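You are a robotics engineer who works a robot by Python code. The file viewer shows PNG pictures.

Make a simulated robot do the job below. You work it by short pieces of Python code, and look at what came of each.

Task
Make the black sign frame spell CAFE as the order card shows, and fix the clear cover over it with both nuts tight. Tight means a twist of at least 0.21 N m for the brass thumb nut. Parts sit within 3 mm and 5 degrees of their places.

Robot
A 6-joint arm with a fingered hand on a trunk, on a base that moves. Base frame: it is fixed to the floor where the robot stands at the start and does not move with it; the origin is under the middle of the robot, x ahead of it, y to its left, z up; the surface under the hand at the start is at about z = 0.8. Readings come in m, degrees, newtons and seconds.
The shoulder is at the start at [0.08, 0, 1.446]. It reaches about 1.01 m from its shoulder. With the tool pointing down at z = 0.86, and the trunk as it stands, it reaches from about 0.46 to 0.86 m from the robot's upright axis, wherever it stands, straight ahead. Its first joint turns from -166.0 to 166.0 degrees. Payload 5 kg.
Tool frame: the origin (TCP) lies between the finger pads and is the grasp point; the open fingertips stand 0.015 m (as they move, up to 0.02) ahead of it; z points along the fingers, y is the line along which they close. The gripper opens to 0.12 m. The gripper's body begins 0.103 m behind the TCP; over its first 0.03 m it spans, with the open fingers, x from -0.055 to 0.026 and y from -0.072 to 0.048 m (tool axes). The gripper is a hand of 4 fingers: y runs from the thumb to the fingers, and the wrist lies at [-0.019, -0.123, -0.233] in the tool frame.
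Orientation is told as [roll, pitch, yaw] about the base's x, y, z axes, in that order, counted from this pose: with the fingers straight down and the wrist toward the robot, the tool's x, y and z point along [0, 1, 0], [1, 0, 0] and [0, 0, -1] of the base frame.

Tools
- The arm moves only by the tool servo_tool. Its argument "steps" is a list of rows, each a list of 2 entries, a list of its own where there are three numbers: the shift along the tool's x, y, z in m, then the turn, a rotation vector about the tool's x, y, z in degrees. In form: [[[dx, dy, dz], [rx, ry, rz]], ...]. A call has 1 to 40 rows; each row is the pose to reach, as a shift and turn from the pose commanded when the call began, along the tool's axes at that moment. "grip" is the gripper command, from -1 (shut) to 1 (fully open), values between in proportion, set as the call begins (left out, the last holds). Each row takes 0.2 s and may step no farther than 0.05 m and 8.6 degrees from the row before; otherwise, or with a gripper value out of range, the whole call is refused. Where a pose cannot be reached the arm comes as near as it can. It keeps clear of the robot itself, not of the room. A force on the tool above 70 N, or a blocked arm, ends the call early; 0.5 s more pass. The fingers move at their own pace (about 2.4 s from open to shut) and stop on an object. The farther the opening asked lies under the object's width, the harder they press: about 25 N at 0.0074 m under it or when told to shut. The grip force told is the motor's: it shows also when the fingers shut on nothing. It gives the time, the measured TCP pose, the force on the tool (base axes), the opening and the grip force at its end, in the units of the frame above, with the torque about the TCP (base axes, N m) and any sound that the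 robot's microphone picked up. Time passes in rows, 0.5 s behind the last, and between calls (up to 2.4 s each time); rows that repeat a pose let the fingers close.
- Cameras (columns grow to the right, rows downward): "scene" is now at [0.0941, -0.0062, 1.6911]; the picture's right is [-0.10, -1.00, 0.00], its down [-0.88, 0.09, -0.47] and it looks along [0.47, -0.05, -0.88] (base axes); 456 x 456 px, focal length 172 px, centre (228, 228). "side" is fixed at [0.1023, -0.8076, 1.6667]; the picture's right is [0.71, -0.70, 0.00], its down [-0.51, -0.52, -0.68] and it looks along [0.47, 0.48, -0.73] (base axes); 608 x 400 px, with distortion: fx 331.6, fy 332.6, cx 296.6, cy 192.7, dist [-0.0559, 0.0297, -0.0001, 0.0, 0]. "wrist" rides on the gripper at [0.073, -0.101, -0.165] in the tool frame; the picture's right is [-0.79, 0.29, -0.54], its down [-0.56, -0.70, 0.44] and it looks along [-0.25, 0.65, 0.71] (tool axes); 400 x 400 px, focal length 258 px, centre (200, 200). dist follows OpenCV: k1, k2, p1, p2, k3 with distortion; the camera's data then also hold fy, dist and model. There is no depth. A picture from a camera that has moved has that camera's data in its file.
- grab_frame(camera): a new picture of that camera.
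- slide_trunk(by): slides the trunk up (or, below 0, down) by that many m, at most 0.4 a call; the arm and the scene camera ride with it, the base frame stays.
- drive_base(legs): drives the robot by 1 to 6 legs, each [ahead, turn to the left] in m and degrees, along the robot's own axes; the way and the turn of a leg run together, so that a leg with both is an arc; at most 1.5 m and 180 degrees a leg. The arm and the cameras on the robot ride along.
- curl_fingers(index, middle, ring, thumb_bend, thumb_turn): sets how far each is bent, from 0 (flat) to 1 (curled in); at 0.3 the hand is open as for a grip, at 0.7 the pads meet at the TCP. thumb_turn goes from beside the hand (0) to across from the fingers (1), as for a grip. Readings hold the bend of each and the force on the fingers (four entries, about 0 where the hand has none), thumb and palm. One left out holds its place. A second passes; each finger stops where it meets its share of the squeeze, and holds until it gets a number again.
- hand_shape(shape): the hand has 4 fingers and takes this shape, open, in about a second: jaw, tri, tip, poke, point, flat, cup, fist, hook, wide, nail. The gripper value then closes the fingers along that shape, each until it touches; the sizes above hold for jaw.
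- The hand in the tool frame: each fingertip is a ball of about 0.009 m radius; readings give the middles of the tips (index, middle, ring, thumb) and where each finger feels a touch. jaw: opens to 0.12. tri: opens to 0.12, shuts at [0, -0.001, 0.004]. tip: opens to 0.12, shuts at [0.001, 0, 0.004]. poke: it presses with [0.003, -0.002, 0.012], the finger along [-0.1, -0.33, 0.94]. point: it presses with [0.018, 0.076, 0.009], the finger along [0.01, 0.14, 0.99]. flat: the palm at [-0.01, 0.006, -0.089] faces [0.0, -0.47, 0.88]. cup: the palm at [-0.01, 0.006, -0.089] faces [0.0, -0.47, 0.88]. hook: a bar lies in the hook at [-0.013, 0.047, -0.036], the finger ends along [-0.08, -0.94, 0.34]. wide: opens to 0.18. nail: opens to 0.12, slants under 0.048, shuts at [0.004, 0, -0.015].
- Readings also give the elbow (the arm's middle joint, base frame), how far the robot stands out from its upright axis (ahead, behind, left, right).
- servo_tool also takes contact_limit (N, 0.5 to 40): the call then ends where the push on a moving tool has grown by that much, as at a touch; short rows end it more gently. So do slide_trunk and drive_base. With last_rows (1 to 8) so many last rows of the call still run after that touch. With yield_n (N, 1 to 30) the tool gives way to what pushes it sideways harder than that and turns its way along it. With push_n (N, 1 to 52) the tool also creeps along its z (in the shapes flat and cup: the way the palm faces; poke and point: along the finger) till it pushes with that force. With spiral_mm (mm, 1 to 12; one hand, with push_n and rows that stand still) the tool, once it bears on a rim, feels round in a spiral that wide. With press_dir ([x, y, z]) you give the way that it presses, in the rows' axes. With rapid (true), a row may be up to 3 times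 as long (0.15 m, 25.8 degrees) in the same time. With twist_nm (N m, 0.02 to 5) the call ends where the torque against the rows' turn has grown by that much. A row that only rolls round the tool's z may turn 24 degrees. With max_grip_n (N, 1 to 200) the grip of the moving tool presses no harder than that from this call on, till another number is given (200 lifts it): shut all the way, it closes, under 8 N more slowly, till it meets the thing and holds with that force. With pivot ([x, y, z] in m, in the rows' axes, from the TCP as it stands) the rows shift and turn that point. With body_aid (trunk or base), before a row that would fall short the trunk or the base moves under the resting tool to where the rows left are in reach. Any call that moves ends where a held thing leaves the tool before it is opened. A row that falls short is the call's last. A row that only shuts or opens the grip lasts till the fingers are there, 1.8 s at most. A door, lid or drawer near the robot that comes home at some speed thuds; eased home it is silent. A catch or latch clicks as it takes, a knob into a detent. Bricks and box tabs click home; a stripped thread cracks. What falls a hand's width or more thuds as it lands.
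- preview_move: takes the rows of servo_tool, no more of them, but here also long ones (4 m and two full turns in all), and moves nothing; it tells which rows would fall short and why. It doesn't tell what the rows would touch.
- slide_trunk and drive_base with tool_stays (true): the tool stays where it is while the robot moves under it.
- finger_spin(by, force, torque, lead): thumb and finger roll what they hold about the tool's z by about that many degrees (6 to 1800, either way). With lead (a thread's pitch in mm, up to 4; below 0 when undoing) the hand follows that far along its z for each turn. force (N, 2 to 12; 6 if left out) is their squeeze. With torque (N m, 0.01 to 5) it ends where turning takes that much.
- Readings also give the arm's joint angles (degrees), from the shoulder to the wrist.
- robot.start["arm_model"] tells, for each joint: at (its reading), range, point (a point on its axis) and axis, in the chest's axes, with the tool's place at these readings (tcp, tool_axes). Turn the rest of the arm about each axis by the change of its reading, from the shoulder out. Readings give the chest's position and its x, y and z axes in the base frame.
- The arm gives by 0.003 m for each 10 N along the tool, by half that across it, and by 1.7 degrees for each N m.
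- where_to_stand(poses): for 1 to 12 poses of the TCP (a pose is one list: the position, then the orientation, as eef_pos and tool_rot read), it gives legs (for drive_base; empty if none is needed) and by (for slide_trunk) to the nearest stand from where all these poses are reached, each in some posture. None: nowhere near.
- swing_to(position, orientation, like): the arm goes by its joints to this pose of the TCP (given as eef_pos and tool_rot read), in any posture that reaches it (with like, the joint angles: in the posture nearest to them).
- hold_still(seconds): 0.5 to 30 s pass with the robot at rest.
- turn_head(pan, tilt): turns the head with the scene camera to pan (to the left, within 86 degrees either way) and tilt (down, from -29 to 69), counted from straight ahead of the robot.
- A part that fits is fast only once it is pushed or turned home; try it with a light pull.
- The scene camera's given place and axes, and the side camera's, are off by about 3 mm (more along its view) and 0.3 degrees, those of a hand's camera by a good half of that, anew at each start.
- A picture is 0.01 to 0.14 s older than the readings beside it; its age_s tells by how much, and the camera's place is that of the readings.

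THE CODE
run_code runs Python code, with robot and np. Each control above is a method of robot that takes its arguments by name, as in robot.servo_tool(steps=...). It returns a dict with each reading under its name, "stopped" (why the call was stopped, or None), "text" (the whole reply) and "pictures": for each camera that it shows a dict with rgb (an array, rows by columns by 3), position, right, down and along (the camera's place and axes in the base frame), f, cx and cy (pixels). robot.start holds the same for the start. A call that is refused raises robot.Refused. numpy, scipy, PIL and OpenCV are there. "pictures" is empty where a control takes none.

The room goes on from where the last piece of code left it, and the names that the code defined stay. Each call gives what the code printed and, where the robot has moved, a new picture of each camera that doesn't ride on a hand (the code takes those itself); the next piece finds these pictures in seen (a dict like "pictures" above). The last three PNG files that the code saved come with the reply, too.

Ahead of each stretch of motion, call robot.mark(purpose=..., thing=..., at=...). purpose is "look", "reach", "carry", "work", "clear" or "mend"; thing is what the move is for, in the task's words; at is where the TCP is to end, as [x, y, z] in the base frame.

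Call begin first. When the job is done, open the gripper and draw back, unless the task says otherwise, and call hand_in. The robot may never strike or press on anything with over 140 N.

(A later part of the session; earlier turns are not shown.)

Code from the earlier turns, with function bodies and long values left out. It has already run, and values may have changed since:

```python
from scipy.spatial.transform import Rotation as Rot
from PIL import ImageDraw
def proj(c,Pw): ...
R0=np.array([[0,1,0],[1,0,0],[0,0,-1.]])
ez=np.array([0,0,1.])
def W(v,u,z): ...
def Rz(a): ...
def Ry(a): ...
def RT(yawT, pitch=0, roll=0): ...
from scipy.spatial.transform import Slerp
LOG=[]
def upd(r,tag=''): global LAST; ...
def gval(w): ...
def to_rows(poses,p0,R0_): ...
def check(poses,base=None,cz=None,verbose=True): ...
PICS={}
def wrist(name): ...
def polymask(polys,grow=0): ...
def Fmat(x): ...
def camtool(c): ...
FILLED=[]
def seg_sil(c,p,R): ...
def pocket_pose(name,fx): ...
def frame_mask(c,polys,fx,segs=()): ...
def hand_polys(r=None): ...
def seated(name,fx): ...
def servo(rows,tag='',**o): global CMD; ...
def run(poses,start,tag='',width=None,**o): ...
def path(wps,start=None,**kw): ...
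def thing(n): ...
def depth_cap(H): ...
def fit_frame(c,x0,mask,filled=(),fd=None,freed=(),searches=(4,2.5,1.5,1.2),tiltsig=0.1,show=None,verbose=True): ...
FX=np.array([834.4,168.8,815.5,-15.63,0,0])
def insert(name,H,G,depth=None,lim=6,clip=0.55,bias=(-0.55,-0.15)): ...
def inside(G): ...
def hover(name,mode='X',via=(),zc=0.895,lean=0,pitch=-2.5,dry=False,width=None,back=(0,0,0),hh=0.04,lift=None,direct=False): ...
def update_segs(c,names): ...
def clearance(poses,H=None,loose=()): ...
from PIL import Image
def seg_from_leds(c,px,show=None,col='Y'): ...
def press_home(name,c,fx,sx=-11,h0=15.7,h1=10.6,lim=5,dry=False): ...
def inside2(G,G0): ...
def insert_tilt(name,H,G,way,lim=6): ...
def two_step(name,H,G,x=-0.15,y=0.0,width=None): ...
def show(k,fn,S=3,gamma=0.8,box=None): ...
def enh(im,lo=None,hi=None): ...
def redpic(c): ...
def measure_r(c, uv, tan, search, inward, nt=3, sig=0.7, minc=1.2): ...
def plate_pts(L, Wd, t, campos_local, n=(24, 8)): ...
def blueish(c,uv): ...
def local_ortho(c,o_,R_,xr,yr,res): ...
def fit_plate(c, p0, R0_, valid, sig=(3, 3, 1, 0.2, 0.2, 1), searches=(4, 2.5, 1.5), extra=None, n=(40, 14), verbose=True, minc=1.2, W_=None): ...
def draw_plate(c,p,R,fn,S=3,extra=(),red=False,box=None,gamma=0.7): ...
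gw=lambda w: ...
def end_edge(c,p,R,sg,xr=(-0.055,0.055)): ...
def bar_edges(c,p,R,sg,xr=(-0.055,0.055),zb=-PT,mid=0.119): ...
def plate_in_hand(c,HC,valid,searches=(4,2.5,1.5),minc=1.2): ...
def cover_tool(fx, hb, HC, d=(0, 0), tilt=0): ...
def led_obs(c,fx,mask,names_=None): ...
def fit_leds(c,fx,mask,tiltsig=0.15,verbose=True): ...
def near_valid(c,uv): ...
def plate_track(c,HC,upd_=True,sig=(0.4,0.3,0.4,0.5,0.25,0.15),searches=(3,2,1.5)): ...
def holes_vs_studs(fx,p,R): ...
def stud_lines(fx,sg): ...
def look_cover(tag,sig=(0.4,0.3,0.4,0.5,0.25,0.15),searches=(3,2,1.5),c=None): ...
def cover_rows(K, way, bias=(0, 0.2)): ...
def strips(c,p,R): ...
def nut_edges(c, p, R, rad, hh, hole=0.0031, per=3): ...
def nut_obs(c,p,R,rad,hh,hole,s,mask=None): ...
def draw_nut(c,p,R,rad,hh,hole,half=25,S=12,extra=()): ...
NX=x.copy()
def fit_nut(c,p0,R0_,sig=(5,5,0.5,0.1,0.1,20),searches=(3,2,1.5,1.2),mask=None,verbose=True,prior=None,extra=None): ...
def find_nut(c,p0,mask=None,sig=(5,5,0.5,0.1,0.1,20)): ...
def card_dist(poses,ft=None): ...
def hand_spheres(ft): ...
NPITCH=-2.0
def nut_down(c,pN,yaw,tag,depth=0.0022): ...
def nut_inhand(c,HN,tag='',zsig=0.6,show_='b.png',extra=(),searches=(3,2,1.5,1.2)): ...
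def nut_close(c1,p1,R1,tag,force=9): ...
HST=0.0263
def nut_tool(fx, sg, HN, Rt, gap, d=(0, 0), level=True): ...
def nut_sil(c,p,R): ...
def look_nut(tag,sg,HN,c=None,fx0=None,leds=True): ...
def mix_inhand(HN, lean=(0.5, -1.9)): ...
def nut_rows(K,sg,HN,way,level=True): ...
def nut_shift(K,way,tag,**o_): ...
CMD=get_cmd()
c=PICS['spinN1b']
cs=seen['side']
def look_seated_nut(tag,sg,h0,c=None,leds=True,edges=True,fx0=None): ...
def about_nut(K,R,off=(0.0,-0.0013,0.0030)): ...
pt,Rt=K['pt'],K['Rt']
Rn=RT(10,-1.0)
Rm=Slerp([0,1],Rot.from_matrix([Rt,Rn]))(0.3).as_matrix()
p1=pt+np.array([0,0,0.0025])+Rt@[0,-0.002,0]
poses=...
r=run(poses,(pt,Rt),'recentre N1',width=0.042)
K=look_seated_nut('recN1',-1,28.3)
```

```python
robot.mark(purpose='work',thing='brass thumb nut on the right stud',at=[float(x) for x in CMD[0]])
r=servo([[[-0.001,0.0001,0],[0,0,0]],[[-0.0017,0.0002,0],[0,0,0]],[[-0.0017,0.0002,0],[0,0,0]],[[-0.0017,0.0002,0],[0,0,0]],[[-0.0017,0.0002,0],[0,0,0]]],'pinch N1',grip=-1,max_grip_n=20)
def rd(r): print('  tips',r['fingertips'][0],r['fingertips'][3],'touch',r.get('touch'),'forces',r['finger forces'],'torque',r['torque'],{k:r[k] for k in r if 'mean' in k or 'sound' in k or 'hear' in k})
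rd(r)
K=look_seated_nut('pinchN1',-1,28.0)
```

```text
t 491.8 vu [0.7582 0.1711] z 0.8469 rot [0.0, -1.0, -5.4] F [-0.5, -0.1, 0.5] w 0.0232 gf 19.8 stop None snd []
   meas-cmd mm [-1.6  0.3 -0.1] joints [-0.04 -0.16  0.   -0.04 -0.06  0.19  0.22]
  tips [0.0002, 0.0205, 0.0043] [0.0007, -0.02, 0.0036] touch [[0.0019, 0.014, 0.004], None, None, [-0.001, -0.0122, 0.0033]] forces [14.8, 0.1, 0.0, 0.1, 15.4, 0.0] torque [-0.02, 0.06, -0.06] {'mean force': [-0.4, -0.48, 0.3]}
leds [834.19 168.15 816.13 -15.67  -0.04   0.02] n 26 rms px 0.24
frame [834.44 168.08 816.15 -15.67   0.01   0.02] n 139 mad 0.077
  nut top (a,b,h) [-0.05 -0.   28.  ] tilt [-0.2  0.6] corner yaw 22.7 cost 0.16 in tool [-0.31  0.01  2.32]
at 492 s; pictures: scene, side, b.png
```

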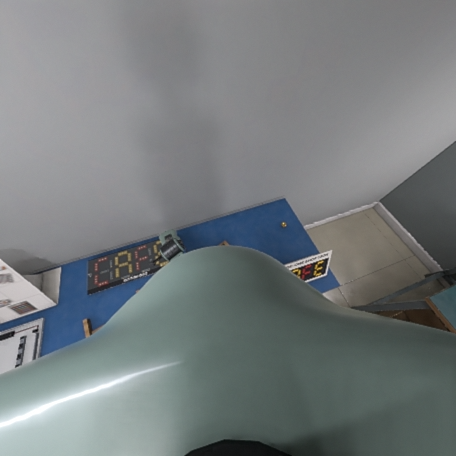

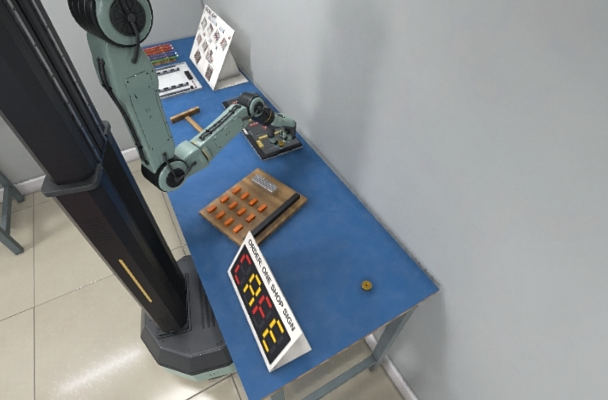

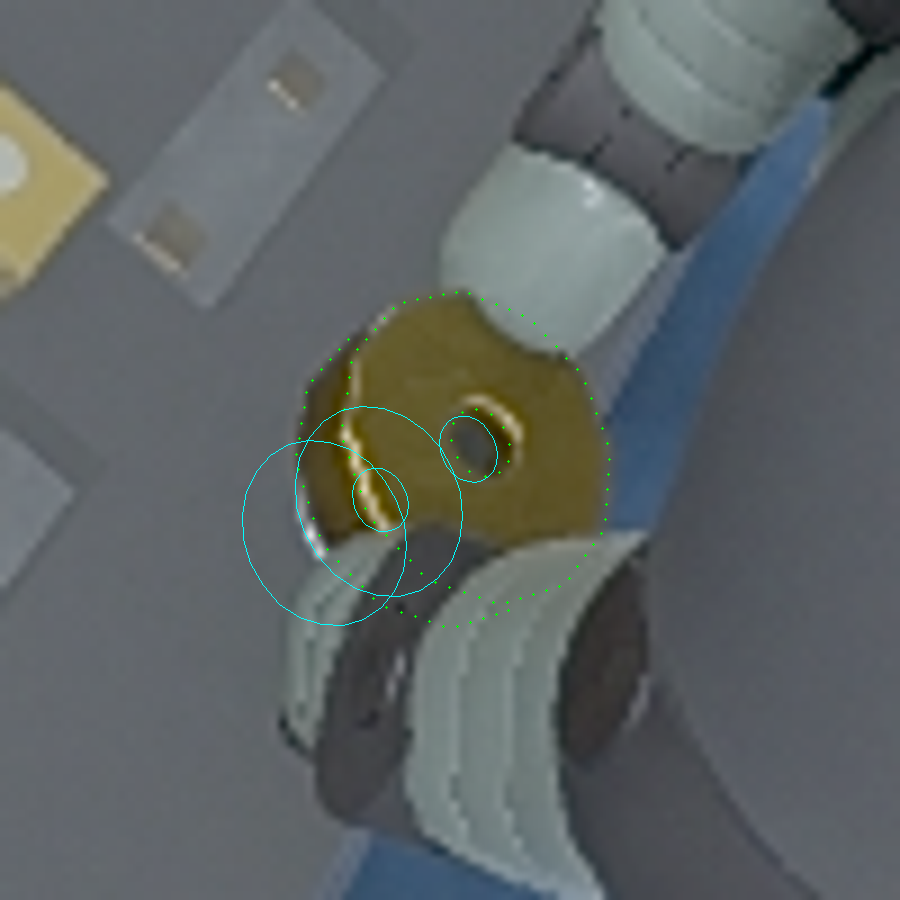

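```python
def twist(deg,lim,stepd=2.0,tag='twist',piv=(0.0005,0.0003),hold=0,**o_):
    ax=-CMD[1].T@ez;n=int(np.ceil(abs(deg)/stepd));P_=np.array([piv[0],piv[1],0]);rows=[]
    for k in range(1,n+1):
        rv=ax*deg*k/n;Rr=Rot.from_rotvec(rv,degrees=True).as_matrix();rows.append([[float(x) for x in P_-Rr@P_],[float(x) for x in rv]])
    rows+=[rows[-1]]*hold
    r=servo(rows,tag,twist_nm=lim,**o_);rd(r);return r
r=twist(24,0.30)
K=look_seated_nut('twistN1a',-1,28.0)
```

```text
t 494.8 vu [0.7599 0.1706] z 0.847 rot [0.0, -1.3, -28.8] F [-3.4, 0.9, 0.5] w 0.0205 gf 20.0 stop None snd []
   meas-cmd mm [-0.1 -1.3 -0.1] joints [ 0.14 -0.24  0.   -0.01  0.14  0.61 -0.37]
  tips [0.0022, 0.0186, 0.0043] [-0.0026, -0.02, 0.0029] touch [[0.0015, 0.0129, 0.0046], None, None, [-0.0014, -0.0129, 0.0028]] forces [17.9, 0.0, 0.0, 0.0, 20.1, 0.0] torque [0.03, 0.0, 0.2] {}
leds [834.25 168.94 816.35 -15.69  -0.04   0.  ] n 16 rms px 0.3
frame [834.65 168.7  816.15 -15.76   0.03  -0.02] n 116 mad 0.072
  nut top (a,b,h) [-0.1  -0.1  27.97] tilt [-0.5  0.1] corner yaw 14.3 cost 0.14 in tool [-0.64 -1.07  2.47]
at 495 s; pictures: scene, side, b.png
```

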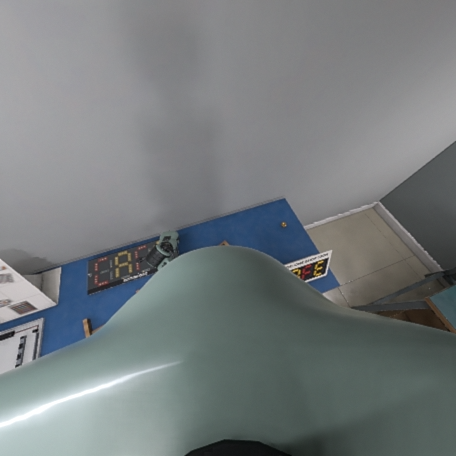

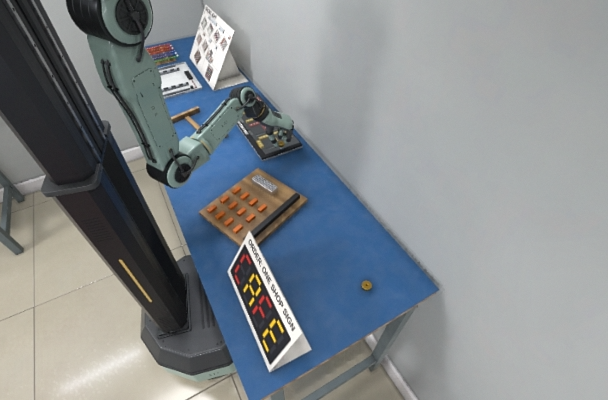

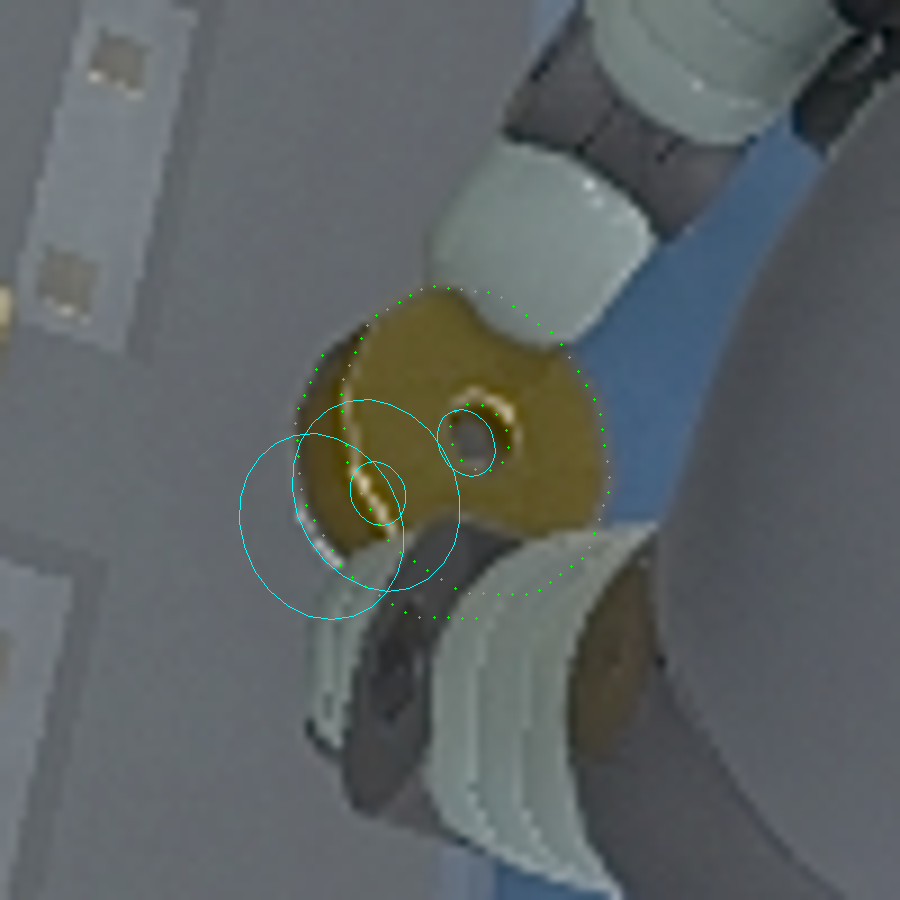

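```python
r=twist(22,0.11,hold=2)
K=look_seated_nut('twistN1b',-1,28.0)
```

```text
t 498.3 vu [0.7595 0.1707] z 0.847 rot [-0.3, -1.1, -47.0] F [-1.1, 0.2, 0.3] w 0.0209 gf 20.2 stop stopped in row 10: the torque grew by the amount asked; the commanded pose is now the measured one snd []
   meas-cmd mm [-0.1 -1.3  0.6] joints [ 0.1  -0.14  0.    0.2   0.1   0.21 -0.35]
  tips [0.0031, 0.0193, 0.0049] [0.0007, -0.0199, 0.0025] touch [[0.0015, 0.0137, 0.0047], None, None, [0.0016, -0.0136, 0.0035]] forces [19.3, 0.0, 0.0, 0.0, 20.5, 0.0] torque [-0.02, 0.04, 0.28] {}
leds [833.68 169.04 815.75 -15.58  -0.02   0.  ] n 15 rms px 0.33
  no frame edges
  nut top (a,b,h) [-0.06 -0.22 27.92] tilt [-0.5  0.2] corner yaw 2.5 cost 0.14 in tool [ 0.08 -0.81  2.52]
at 498 s; pictures: scene, side, b.png
```

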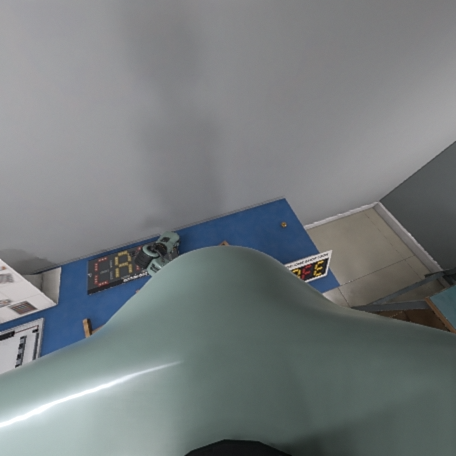

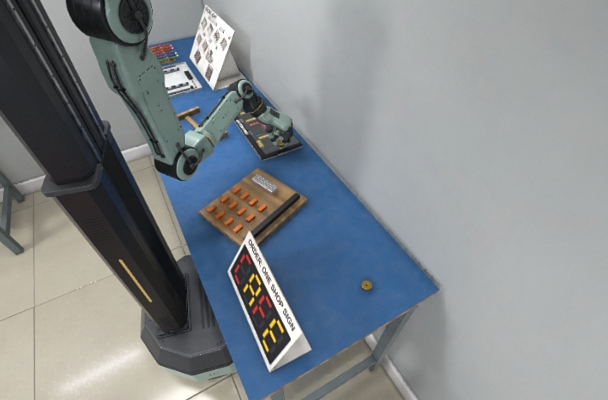

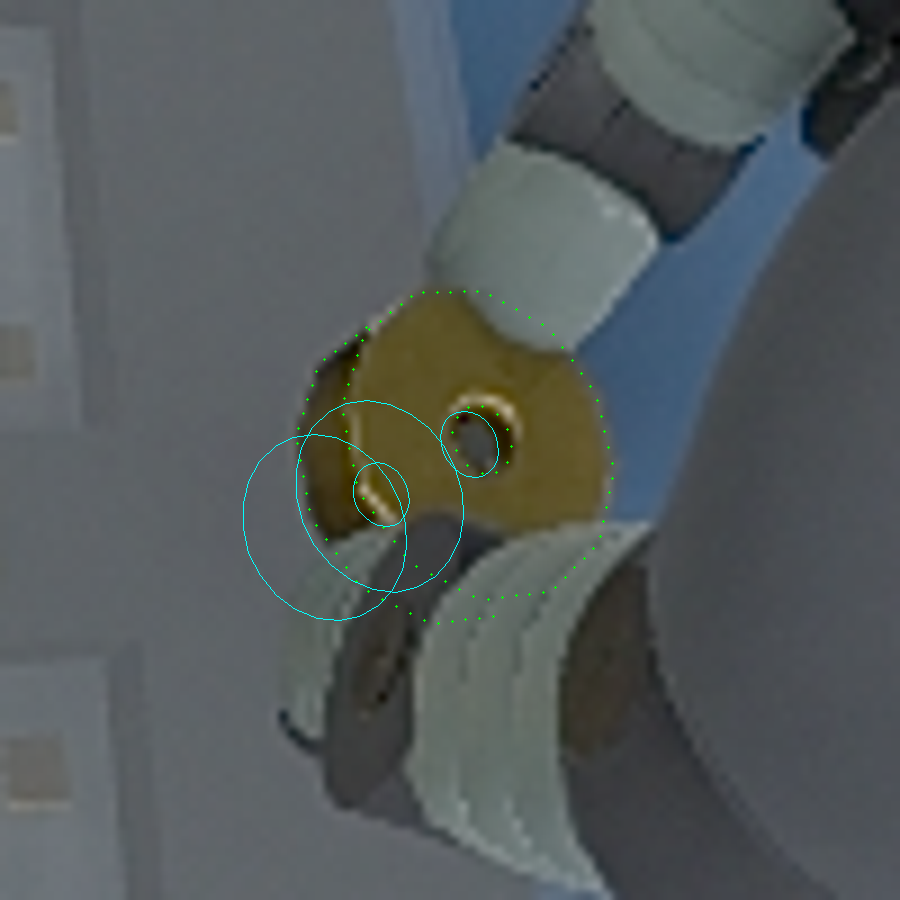

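```python
r=upd(robot.hold_still(seconds=0.5),'hold');rd(r);print(r['text'][:400])
zs=[l['torque'] for t,l in LOG if 'torque' in l and t.startswith(('hover','down','gate','release'))];print(np.mean(zs,0).round(3),np.std(zs,0).round(3),len(zs))
```

```text
tips [0.0022, 0.0191, 0.0051] [0.0007, -0.0199, 0.0025] touch [[0.001, 0.013, 0.0047], None, None, [0.0019, -0.0128, 0.0043]] forces [19.4, 0.0, 0.1, 0.1, 20.3, 0.0] torque [0.03, 0.0, 0.29] {'mean force': [-1.95, -0.22, 0.28]}
time_s: 498.8
eef_pos: [0.7776, -0.035, 0.847]
tool_rot: [-0.3, -1.1, -47.0]
force: [-2.4, 0.1, 0.1]
mean force: [-1.95, -0.22, 0.28]
torque: [0.03, 0.0, 0.29]
gripper_width: 0.0209
grip_force: 19.7
shape: tip
bend: [0.63, 1.0, 1.0, 0.63, 1.0]
finger forces: [19.4, 0.0, 0.1, 0.1, 20.3, 0.0]
fingertips: [[0.0022, 0.0191, 0.0051], [-0.0115, -0.0034, -0.0699], [-0.0332, -0.0053, -0.0782], [0.0007, -0
[0.001 0.003 0.002] [0.021 0.02  0.023] 83
at 499 s; pictures: scene, side
```

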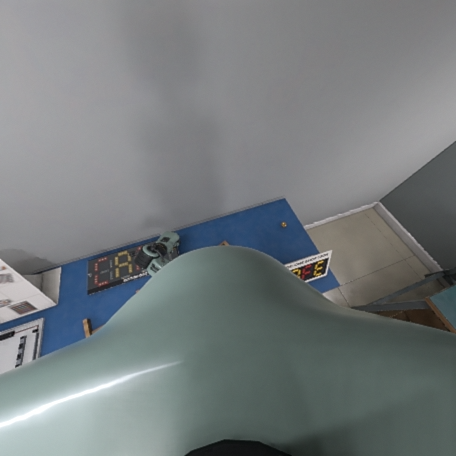

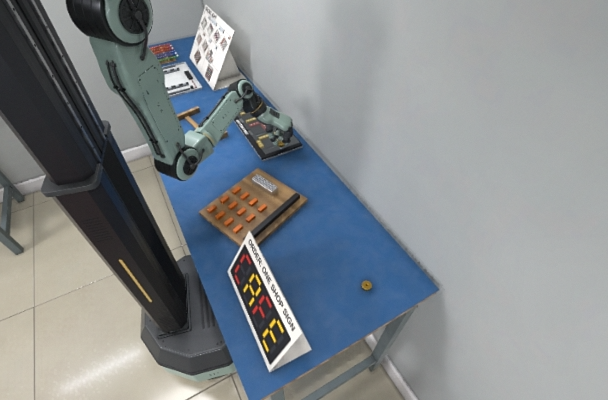

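```python
up=CMD[1].T@ez
robot.mark(purpose='clear',thing='brass thumb nut on the right stud',at=[float(x) for x in CMD[0]+[0,0,0.016]])
r=servo([[[float(x) for x in up*d],[0.,0.,0.]] for d in (0,0.001,0.007,0.016)],'release N1',grip=gval(0.044));rd(r)
K=look_seated_nut('relN1',-1,28.0);import shutil;shutil.copy('b.png','w.png')
pN2=NX[:3]/1000;Rg=Rz(-0.3)@Ry(NPITCH)@R0;pg=np.array([pN2[0],pN2[1],0.8160]);p,R=CMD
poses=path([(np.array([p[0],p[1],0.895]),R),(W(0.75,-0.08,0.90),RT(-12)),(pg+[0,0,0.075],Rg),(pg+[0,0,0.036],Rg)],blend=[0.03,0.12,0.035])
cd=card_dist(poses+[(pg,Rg)]);print(cd,clearance(poses));assert cd[0]>0.02
robot.mark(purpose='reach',thing='second brass thumb nut',at=[float(x) for x in pg])
r=run(poses,CMD,'hover N2');print(r['fingertips'])
c=wrist('hoverN2');hp,ix=hand_polys();pN,yN=find_nut(c,pN2,polymask(hp+[ix],2))
draw_nut(c,pN,Rz(yN),*(NX[4:7]/1000),half=35,S=10).save('b.png')
```

```text
t 501.0 vu [0.7581 0.1718] z 0.8635 rot [-0.2, -1.1, -47.3] F [0.4, 0.5, 0.1] w 0.0451 gf 0.1 stop None snd []
   meas-cmd mm [-1.1  0.1  1.1] joints [-0.01 -0.02  0.    0.1   0.04  0.11  0.07]
  tips [0.0004, 0.0299, 0.0048] [-0.0002, -0.0333, 0.0037] touch None forces [0.1, 0.0, 0.0, 0.0, 0.1, 0.0] torque [-0.03, 0.05, -0.01] {}
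leds [834.6  170.05 816.5  -15.54  -0.01  -0.  ] n 15 rms px 0.31
  no frame edges
  nut top (a,b,h) [-0.08 -0.2  28.31] tilt [0.1 0.1] corner yaw 4.1 cost 0.08 in tool [-0.42 -1.17 18.42]
(np.float64(0.07384768756584209), 37, 35) {'seg': 51.6, 'stud': 35.5, 'wall': 75.8, 'card': 68.9}
rows 19 j1 -48.0 52.0 j6max 92.0 j4 59.0 123.0 rho 0.292 0.584 front rho 0.292 dmax 0.688
t 505.3 vu [ 0.6976 -0.4662] z 0.8543 rot [-0.1, -2.3, -0.2] F [-0.8, 0.4, -0.9] w 0.0451 gf 0.0 stop None snd []
   meas-cmd mm [-0.2 -1.7  2.3] joints [ 0.15  0.46  0.   -0.62  0.2   0.08 -0.3 ]
[[0.0004, 0.0299, 0.0048], [-0.0107, -0.0052, -0.0562], [-0.0332, -0.009, -0.0661], [-0.0002, -0.0333, 0.0037]]
nut at [ 0.5511 -0.6336  0.8134] corner yaw 15.0 cost 0.18
at 505 s; pictures: scene, side, w.png, b.png
```

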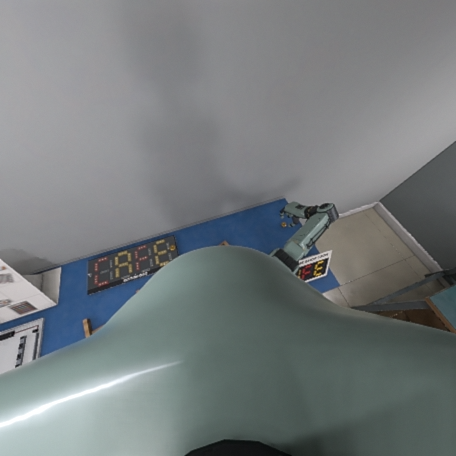

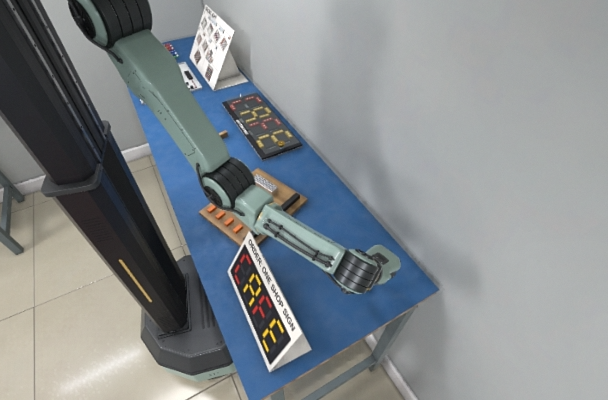

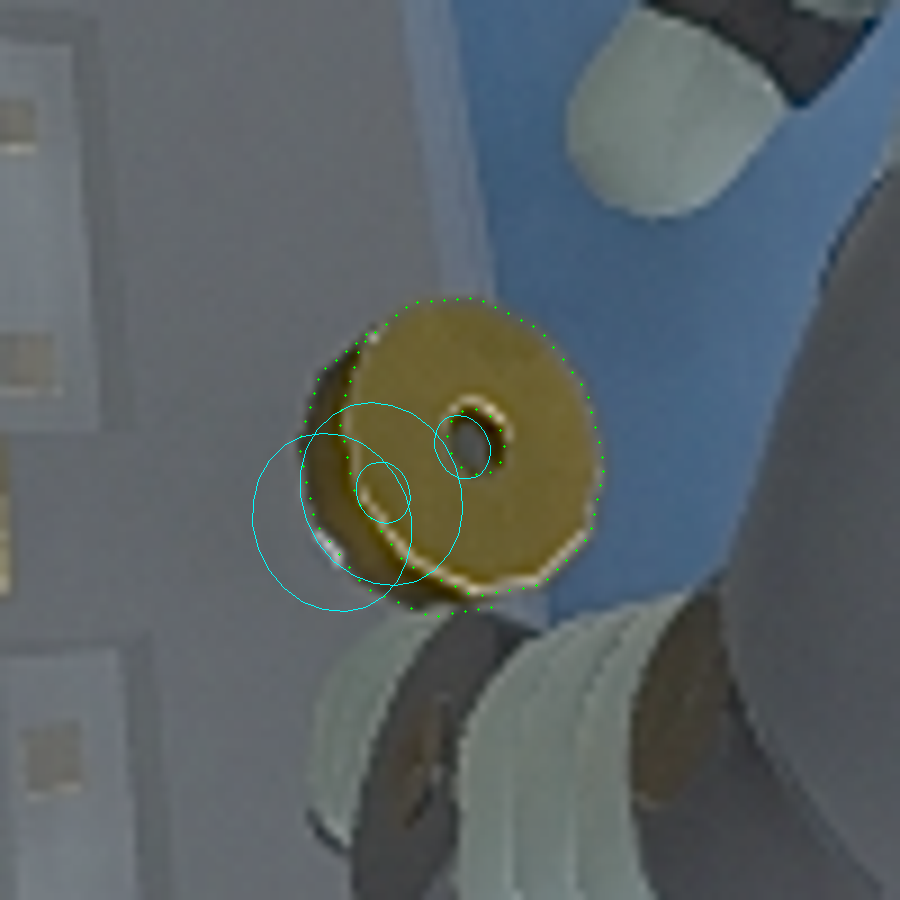

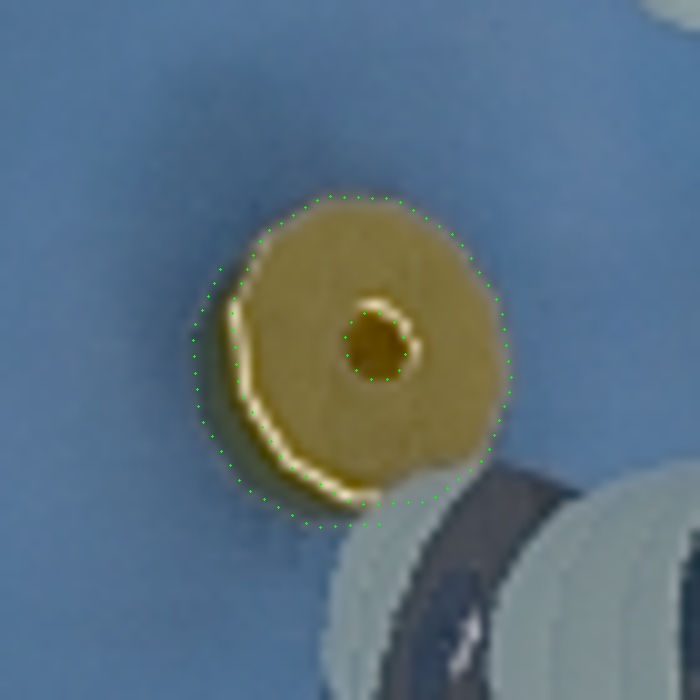

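```python
NPITCH=-1.5
c1,p1,R1=nut_down(c,pN,0.0,'N2',depth=0.0018)
```

```text
rows 5 j1 51.0 51.0 j6max 83.0 j4 50.0 57.0 rho 0.586 0.587 front rho 0.586 dmax 0.71
t 506.5 vu [ 0.6975 -0.4649] z 0.8149 rot [-0.1, -1.6, -0.2] F [-0.2, 0.4, 1.1] w 0.0448 gf 0.1 stop None snd []
   meas-cmd mm [-0.2 -0.8 -0.3] joints [ 0.17 -0.01  0.    0.11  0.06  0.05  0.05]
[[0.0004, 0.0299, 0.0048], [-0.0107, -0.0052, -0.0562], [-0.0332, -0.009, -0.0661], [-0.0002, -0.0333, 0.0037]] [0.0, 0.1, 0.0, 0.1, 0.4, 0.1]
nut [-0.15  1.4  -1.02  0.   -0.04 -1.61] n 63 cost 17.1 sd [0.37 0.26 0.57 0.15 0.15 1.76]
nut top in tool [-1.23  1.05  4.02] fused z 0.8156
at 507 s; pictures: scene, side, b.png
```

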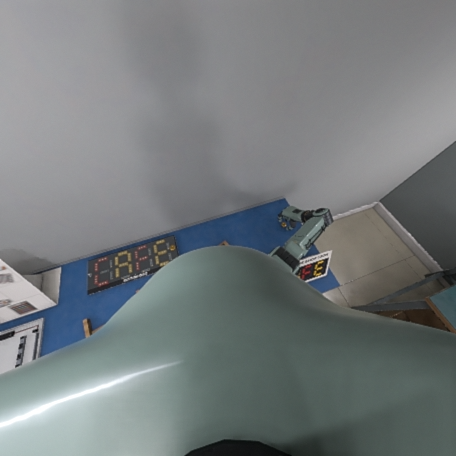

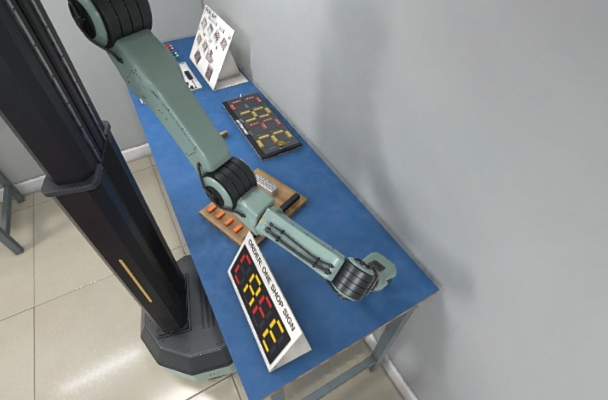

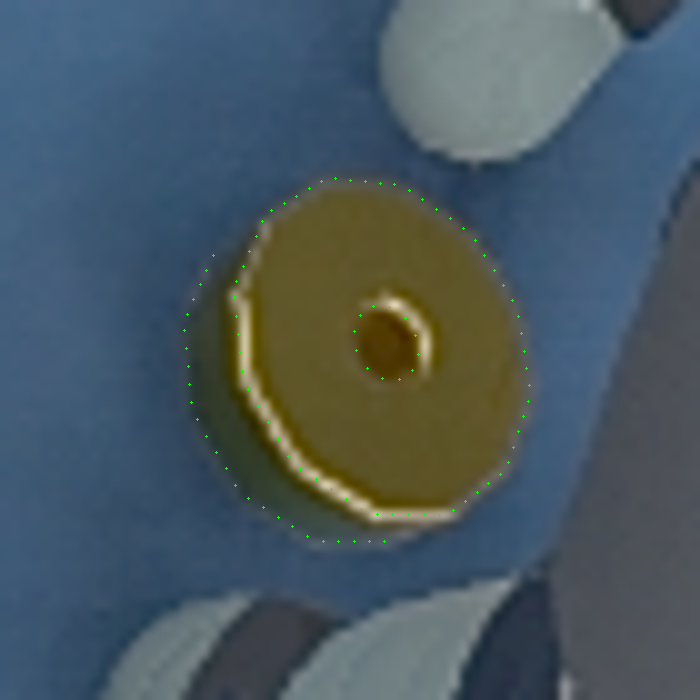

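```python
pt1,Rt1=camtool(c1);hp,ix=hand_polys()
p1,R1,_=fit_nut(c1,np.array([p1[0],p1[1],pt1[2]-0.0022]),R1,sig=(5,5,0.15,0.15,0.15,8),mask=polymask(hp+[ix],1));print((Rt1.T@(p1-pt1)*1000).round(2))
HN=nut_close(c1,p1,R1,'N2')
for yT in (55,65,75):
    pg,Rg=nut_tool(FX,1,HN,RT(yT),5.5);print(yT);check([(pg,Rg),(pg-[0,0,0.018],Rg),(pg-[0,0,0.018],Rz(-45)@Rg)])
    print(robot.preview_move(steps=to_rows([(pg+[0,0,0.04],Rg),(pg-[0,0,0.018],Rg),(pg-[0,0,0.018],Rz(-45)@Rg)],*CMD))['text'][:200])
```

```text
nut [-1.21  0.65 -0.05  0.04 -0.02  0.75] n 63 cost 16.6 sd [0.12 0.1  0.15 0.15 0.15 1.73]
[-0.58 -0.12  2.25]
t 508.4 vu [ 0.6973 -0.4647] z 0.8145 rot [-0.1, -1.6, -0.2] F [0.6, 0.6, 0.7] w 0.0222 gf 9.0 stop None snd []
   meas-cmd mm [-0.4 -0.5 -0.7] joints [ 0.16 -0.11  0.    0.21  0.06  0.06  0.06]
[[0.0021, 0.0176, 0.0049], [-0.0108, -0.0039, -0.0638], [-0.0339, -0.0093, -0.0716], [-0.001, -0.022, 0.0033]] [[0.0012, 0.0129, 0.0053], None, None, [0.002, -0.0141, 0.0044]] [8.2, 0.1, 0.0, 0.0, 8.9, 0.0]
nut [ 0.11 -0.61 -0.44 -0.05  0.81  0.22] n 42 cost 7.7 sd [0.31 0.21 0.48 0.95 1.24 2.18]
  nut in hand [-1.19 -1.45  2.38] axis leans x,y deg [ 0.11 -2.3 ] pinch y -1.55
55
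rows 3 j1 -75.0 -66.0 j6max 61.0 j4 46.0 60.0 rho 0.588 0.616 front rho None dmax 0.719
every row is in reach
fingertips at the last pose, as now bent (base frame): [[0.909, 0.373, 0.842], [0.884, 0.362, 0.91], [0.876, 0.341, 0.918], [0.869, 0.375, 0.842]]
65
rows 3 j1 -73.0 -64.0 j6max 57.0 j4 52.0 58.0 rho 0.595 0.601 front rho None dmax 0.707
every row is in reach
fingertips at the last pose, as now bent (base frame): [[0.909, 0.376, 0.842], [0.885, 0.361, 0.91], [0.882, 0.339, 0.918], [0.869, 0.371, 0.842]]
75
rows 3 j1 -71.0 -62.0 j6max 55.0 j4 50.0 55.0 rho 0.591 0.606 front rho None dmax 0.711
every row is in reach
fingertips at the last pose, as now bent (base frame): [[0.908, 0.379, 0.842], [0.887, 0.361, 0.91], [0.887, 0.338, 0.918], [0.869, 0.367, 0.842]]
at 508 s; pictures: scene, side, b.png
```

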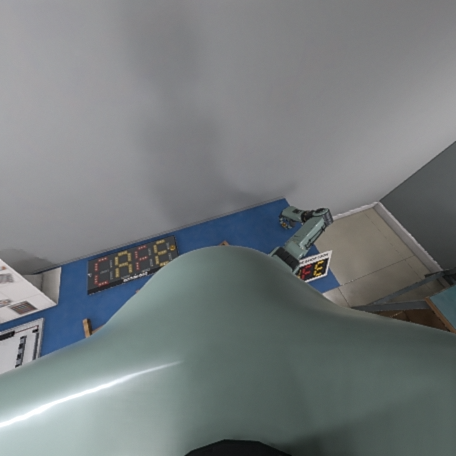

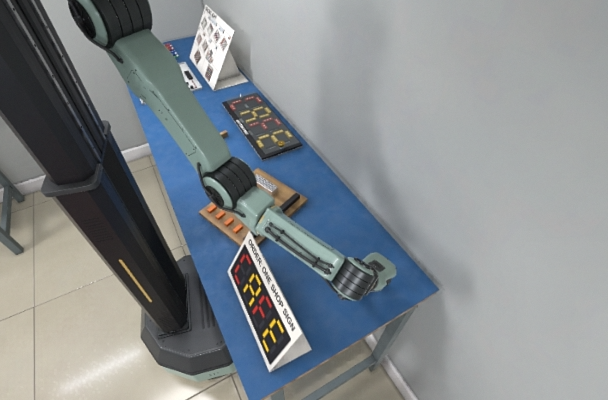

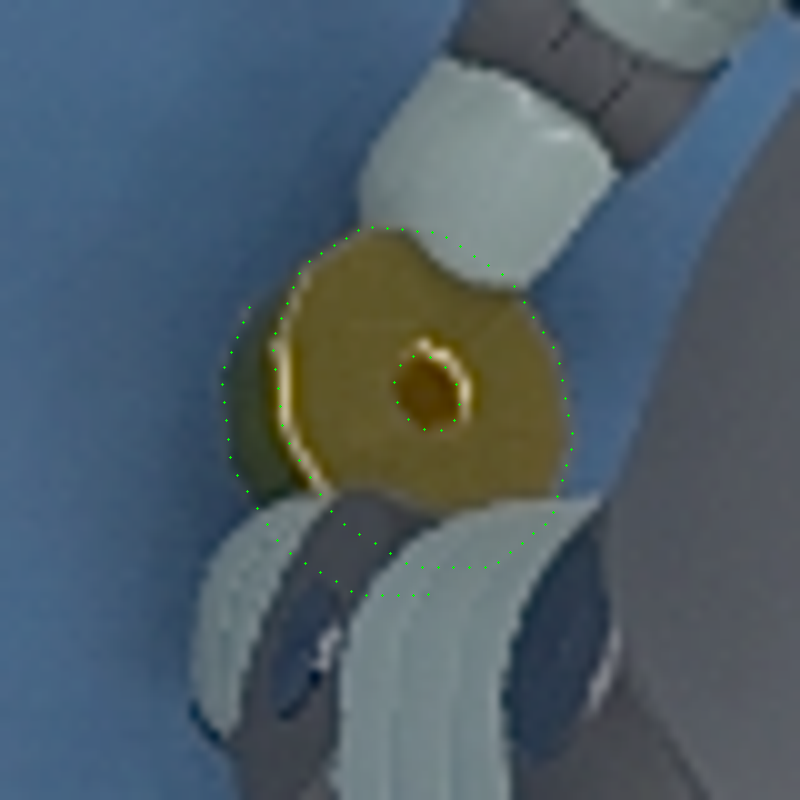

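```python
pg,Rg=nut_tool(FX,1,mix_inhand(HN,(0.3,-1.9)),RT(72),4.5);p,R=CMD
poses=path([(np.array([p[0],p[1],0.895]),R),(W(0.735,0.0,0.905),RT(40)),(pg+[0,0,0.04],Rg),(pg+[0,0,0.007],Rg)],blend=[0.05,0.12,0.03],acc=0.012,endv=0.007)+[(pg+[0,0,d],Rg) for d in (0.004,0.0018,0)]
cd=card_dist(poses);print(cd,clearance(poses),pg);assert cd[0]>0.02
robot.mark(purpose='carry',thing='second brass thumb nut to the left stud',at=[float(x) for x in pg-[0,0,0.012]])
r=run(poses,CMD,'gate N2');print(r['fingertips'],r['finger forces'])
c=wrist('gateN2');show(c,'w.png',S=3,gamma=0.6)
K=look_nut('gateN2',1,HN,c=c)
```

```text
(np.float64(0.07770801430352842), 37, 35) {'seg': 23.3, 'stud': 14.6, 'wall': 59.9, 'card': 72.1} [0.8907 0.3728 0.8627]
rows 32 j1 -62.0 51.0 j6max 99.0 j4 54.0 119.0 rho 0.33 0.604 front rho 0.33 dmax 0.702
t 515.1 vu [0.7615 0.5948] z 0.8628 rot [-0.4, -1.8, 56.7] F [0.7, 0.1, -1.0] w 0.0222 gf 9.3 stop None snd []
   meas-cmd mm [0.4 0.8 0.1] joints [-0.04  0.09  0.   -0.18 -0.31  0.04  0.2 ]
[[0.0021, 0.0176, 0.0049], [-0.0112, -0.003, -0.0688], [-0.0325, -0.0049, -0.0782], [0.0014, -0.0213, 0.0036]] [8.1, 0.0, 0.0, 0.0, 8.1, 0.1]
nut [ 0.48 -0.29 -0.27 -0.61  2.04 -2.12] n 38 cost 6.8 sd [0.32 0.17 0.47 1.4  0.73 2.16]
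  nut in hand [-1.15 -1.54  2.21] axis leans x,y deg [ 1.55 -3.1 ] pinch y -1.47
leds [834.84 168.53 814.09 -15.65   0.     0.04] n 9 rms px 0.14
Traceback (most recent call last):
  File "code185", line 7, in <module>
    K=look_nut('gateN2',1,HN,c=c)
  File "code168", line 17, in look_nut
    f1=fit_leds(c,FX,polymask(polys,2),tiltsig=0.12) if leds else np.array(FX,float);f2=fit_frame(c,f1,frame_mask(c,polys,f1),filled=FILLED,searches=(2,1.5,1.2) if leds else (4,2.5,1.5,1.2),tiltsig=0.12);fx=(f1+f2)/2 if leds else f2
                                                                                        ~~~~~~~~~^^^^^^^^^^^^^^^^^^^^^^^^^^^^^^^^^^^^^^^^^^^^^^^^^^^^^^^^^^^^^^^^^^^^^^^^^^^^^^^^^^^^^^^^^^^^^^^^^^^^^^^^^^
  File "code61", line 9, in fit_frame
    m,n,w,off=measure(c,uv[ok],tan[ok],s);fs=max(0.25,s/5);w=w*np.where(names[ok]=='out',0.6,1)
              ~~~~~~~^^^^^^^^^^^^^^^^^^^^
  File "code21", line 9, in measure
    prof=prof+cv2.remap(c['_f'],(q[...,0]-.5).astype(np.float32),(q[...,1]-.5).astype(np.float32),cv2.INTER_CUBIC,borderMode=cv2.BORDER_REPLICATE)/3
              ~~~~~~~~~^^^^^^^^^^^^^^^^^^^^^^^^^^^^^^^^^^^^^^^^^^^^^^^^^^^^^^^^^^^^^^^^^^^^^^^^^^^^^^^^^^^^^^^^^^^^^^^^^^^^^^^^^^^^^^^^^^^^^^^^^^^
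cv2.error: OpenCV(4.12.0) /io/opencv/modules/imgproc/src/imgwarp.cpp:1703: error: (-215:Assertion failed) !_map1.empty() in function 'remap'
at 515 s; pictures: scene, side, w.png
```

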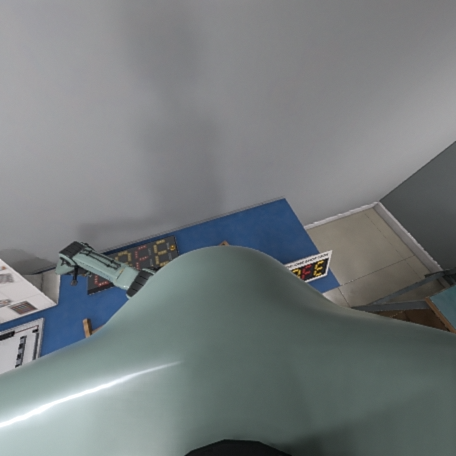

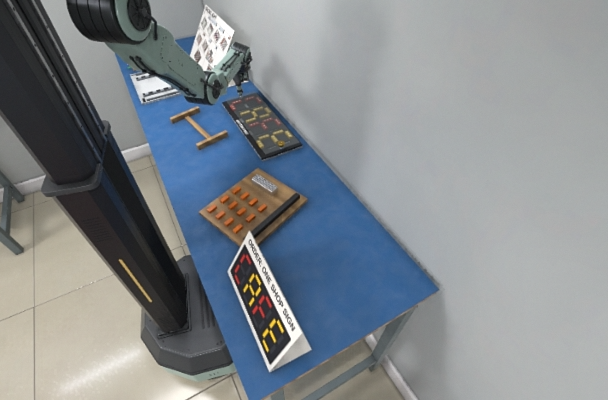

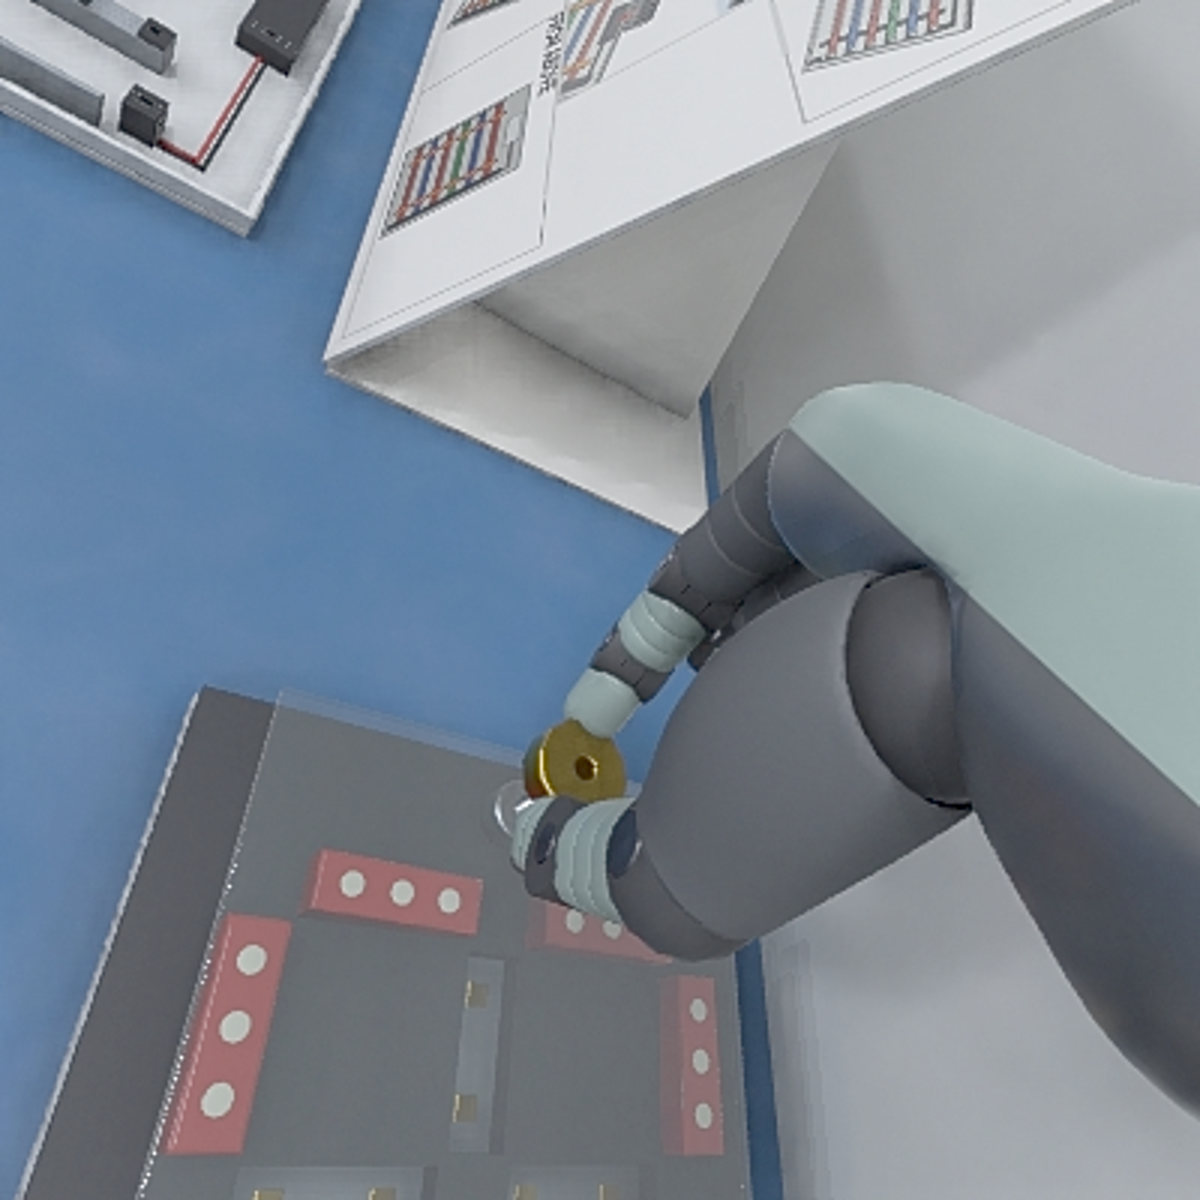

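```python
def frame_mask(c,polys,fx,segs=()):
    S_=list(segs)+[seated(n,fx) for n in FILLED];S_=[s for s in S_ if (s[0]-c['position'])@c['along']>0.07]
    return polymask(list(polys)+[seg_sil(c,*s) for s in S_],3)
K=look_nut('gateN2',1,HN,c=PICS['gateN2'])
```

```text
nut [ 0.48 -0.29 -0.27 -0.67  2.03 -2.11] n 38 cost 6.6 sd [0.32 0.17 0.47 1.4  0.73 2.16]
  nut in hand [-1.14 -1.54  2.21] axis leans x,y deg [ 1.51 -3.15] pinch y -1.47
leds [834.84 168.53 814.09 -15.65   0.     0.04] n 9 rms px 0.14
frame [836.32 168.05 811.28 -15.71  -0.    -0.  ] n 65 mad 0.113
  nut underside against stud top (a,b,h) [ 1.05 -2.04  6.81] tilt [0.96 1.53]
at 515 s; pictures: b.png, a.png
```

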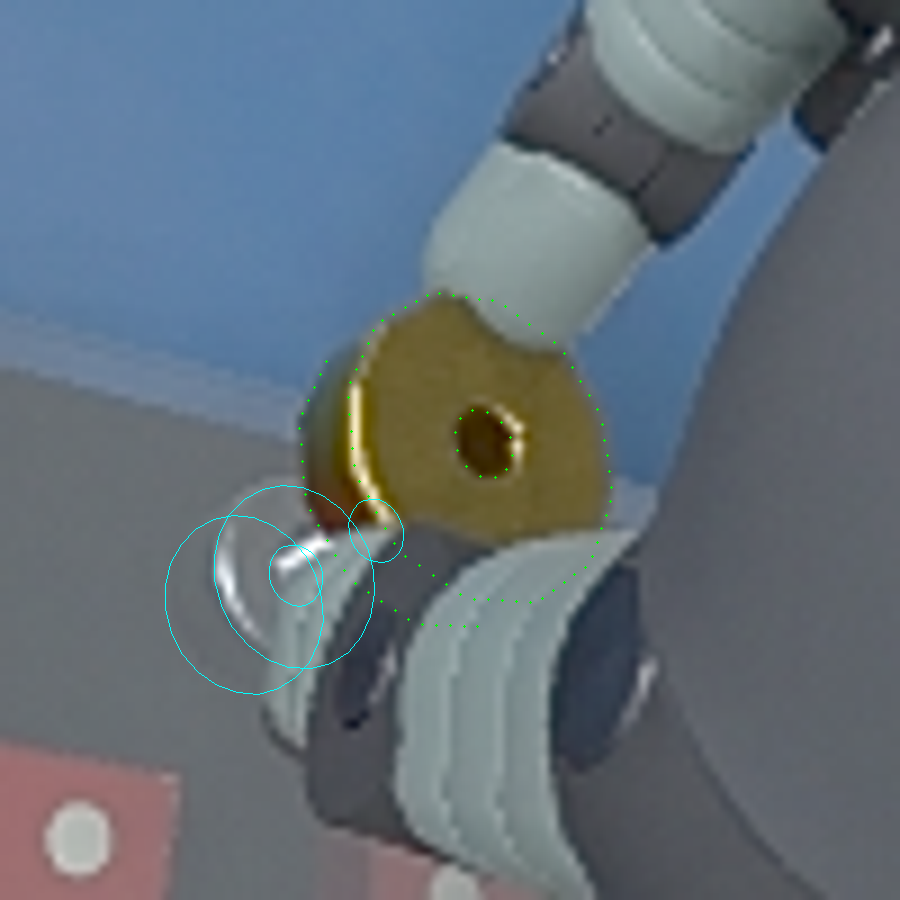

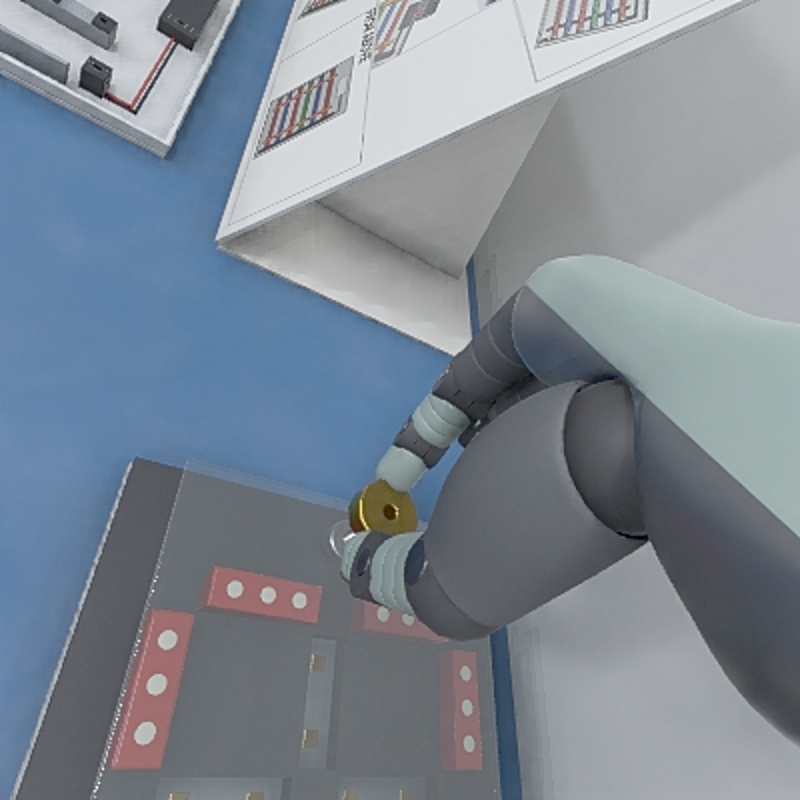

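```python
def look_nut2(tag,sg,HN,c=None,lean=None):
    c=c or wrist(tag);pt,Rt=camtool(c);hp,ix=hand_polys();p,R=nut_inhand(c,HN,show_=None);polys=hp+[ix,nut_sil(c,p,R)]
    fx=fit_leds(c,FX,polymask(polys,2),tiltsig=0.12);o,A=Fmat(fx)
    e=A.T@(p-0.014*R[:,2]-o)*1000-[sg*210,0,HST*1000];et=A.T@(p-o)*1000-[sg*210,0,0];tl_=np.degrees((A.T@R[:,2])[:2]);print('  nut underside against stud top (a,b,h)',e.round(2),'top',et.round(2),'tilt',tl_.round(2))
    draw_nut(c,p,R,*(NX[4:7]/1000),half=50,S=9,extra=stud_lines(fx,sg)).save('b.png')
    return dict(c=c,fx=fx,pt=pt,Rt=Rt,e=e,et=et,p=p,R=R,tilt=tl_)
K=look_nut2('gateN2',1,HN,c=PICS['gateN2'])
c=K['c'];o_,A_=Fmat(K['fx']);S=4;I=Image.fromarray((255*(c['rgb']/255.)**0.6).astype(np.uint8)).crop((0,200,280,400)).resize((280*S,200*S),Image.BICUBIC);D=ImageDraw.Draw(I)
def dots(P3,col):
    for q in (proj(c,P3)-[0,200])*S: D.ellipse([q[0]-1,q[1]-1,q[0]+1,q[1]+1],fill=col)
for n in ('Cg','Cb','Cc'):
    pc,ax,up=pocket_pose(n,K['fx']);ay=np.cross(up,ax);dots(np.array([pc+ax*s*0.0224+ay*t*0.0074 for s in np.linspace(-1,1,12) for t in (1,-1)]+[pc+ax*s*0.0224+ay*t*0.0074 for s in (1,-1) for t in np.linspace(-1,1,5)]),'cyan')
dots(np.array([o_+A_@[0.229,b,0] for b in np.linspace(-0.092,0.087,40)]),'lime');dots(np.array([o_+A_@[a,-0.0872,0] for a in np.linspace(0.1,0.229,30)]),'lime')
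for L in stud_lines(K['fx'],1): dots(L,'yellow')
I.save('a.png')
```

```text
nut [ 0.48 -0.29 -0.27 -0.68  2.03 -2.08] n 38 cost 6.6 sd [0.32 0.17 0.47 1.4  0.73 2.16]
  nut in hand [-1.15 -1.54  2.21] axis leans x,y deg [ 1.51 -3.16] pinch y -1.47
leds [834.84 168.53 814.09 -15.65   0.     0.04] n 9 rms px 0.14
  nut underside against stud top (a,b,h) [ 1.02 -1.16  5.39] top [ 1.26 -0.79 45.69] tilt [0.97 1.51]
at 515 s; pictures: b.png, a.png
```

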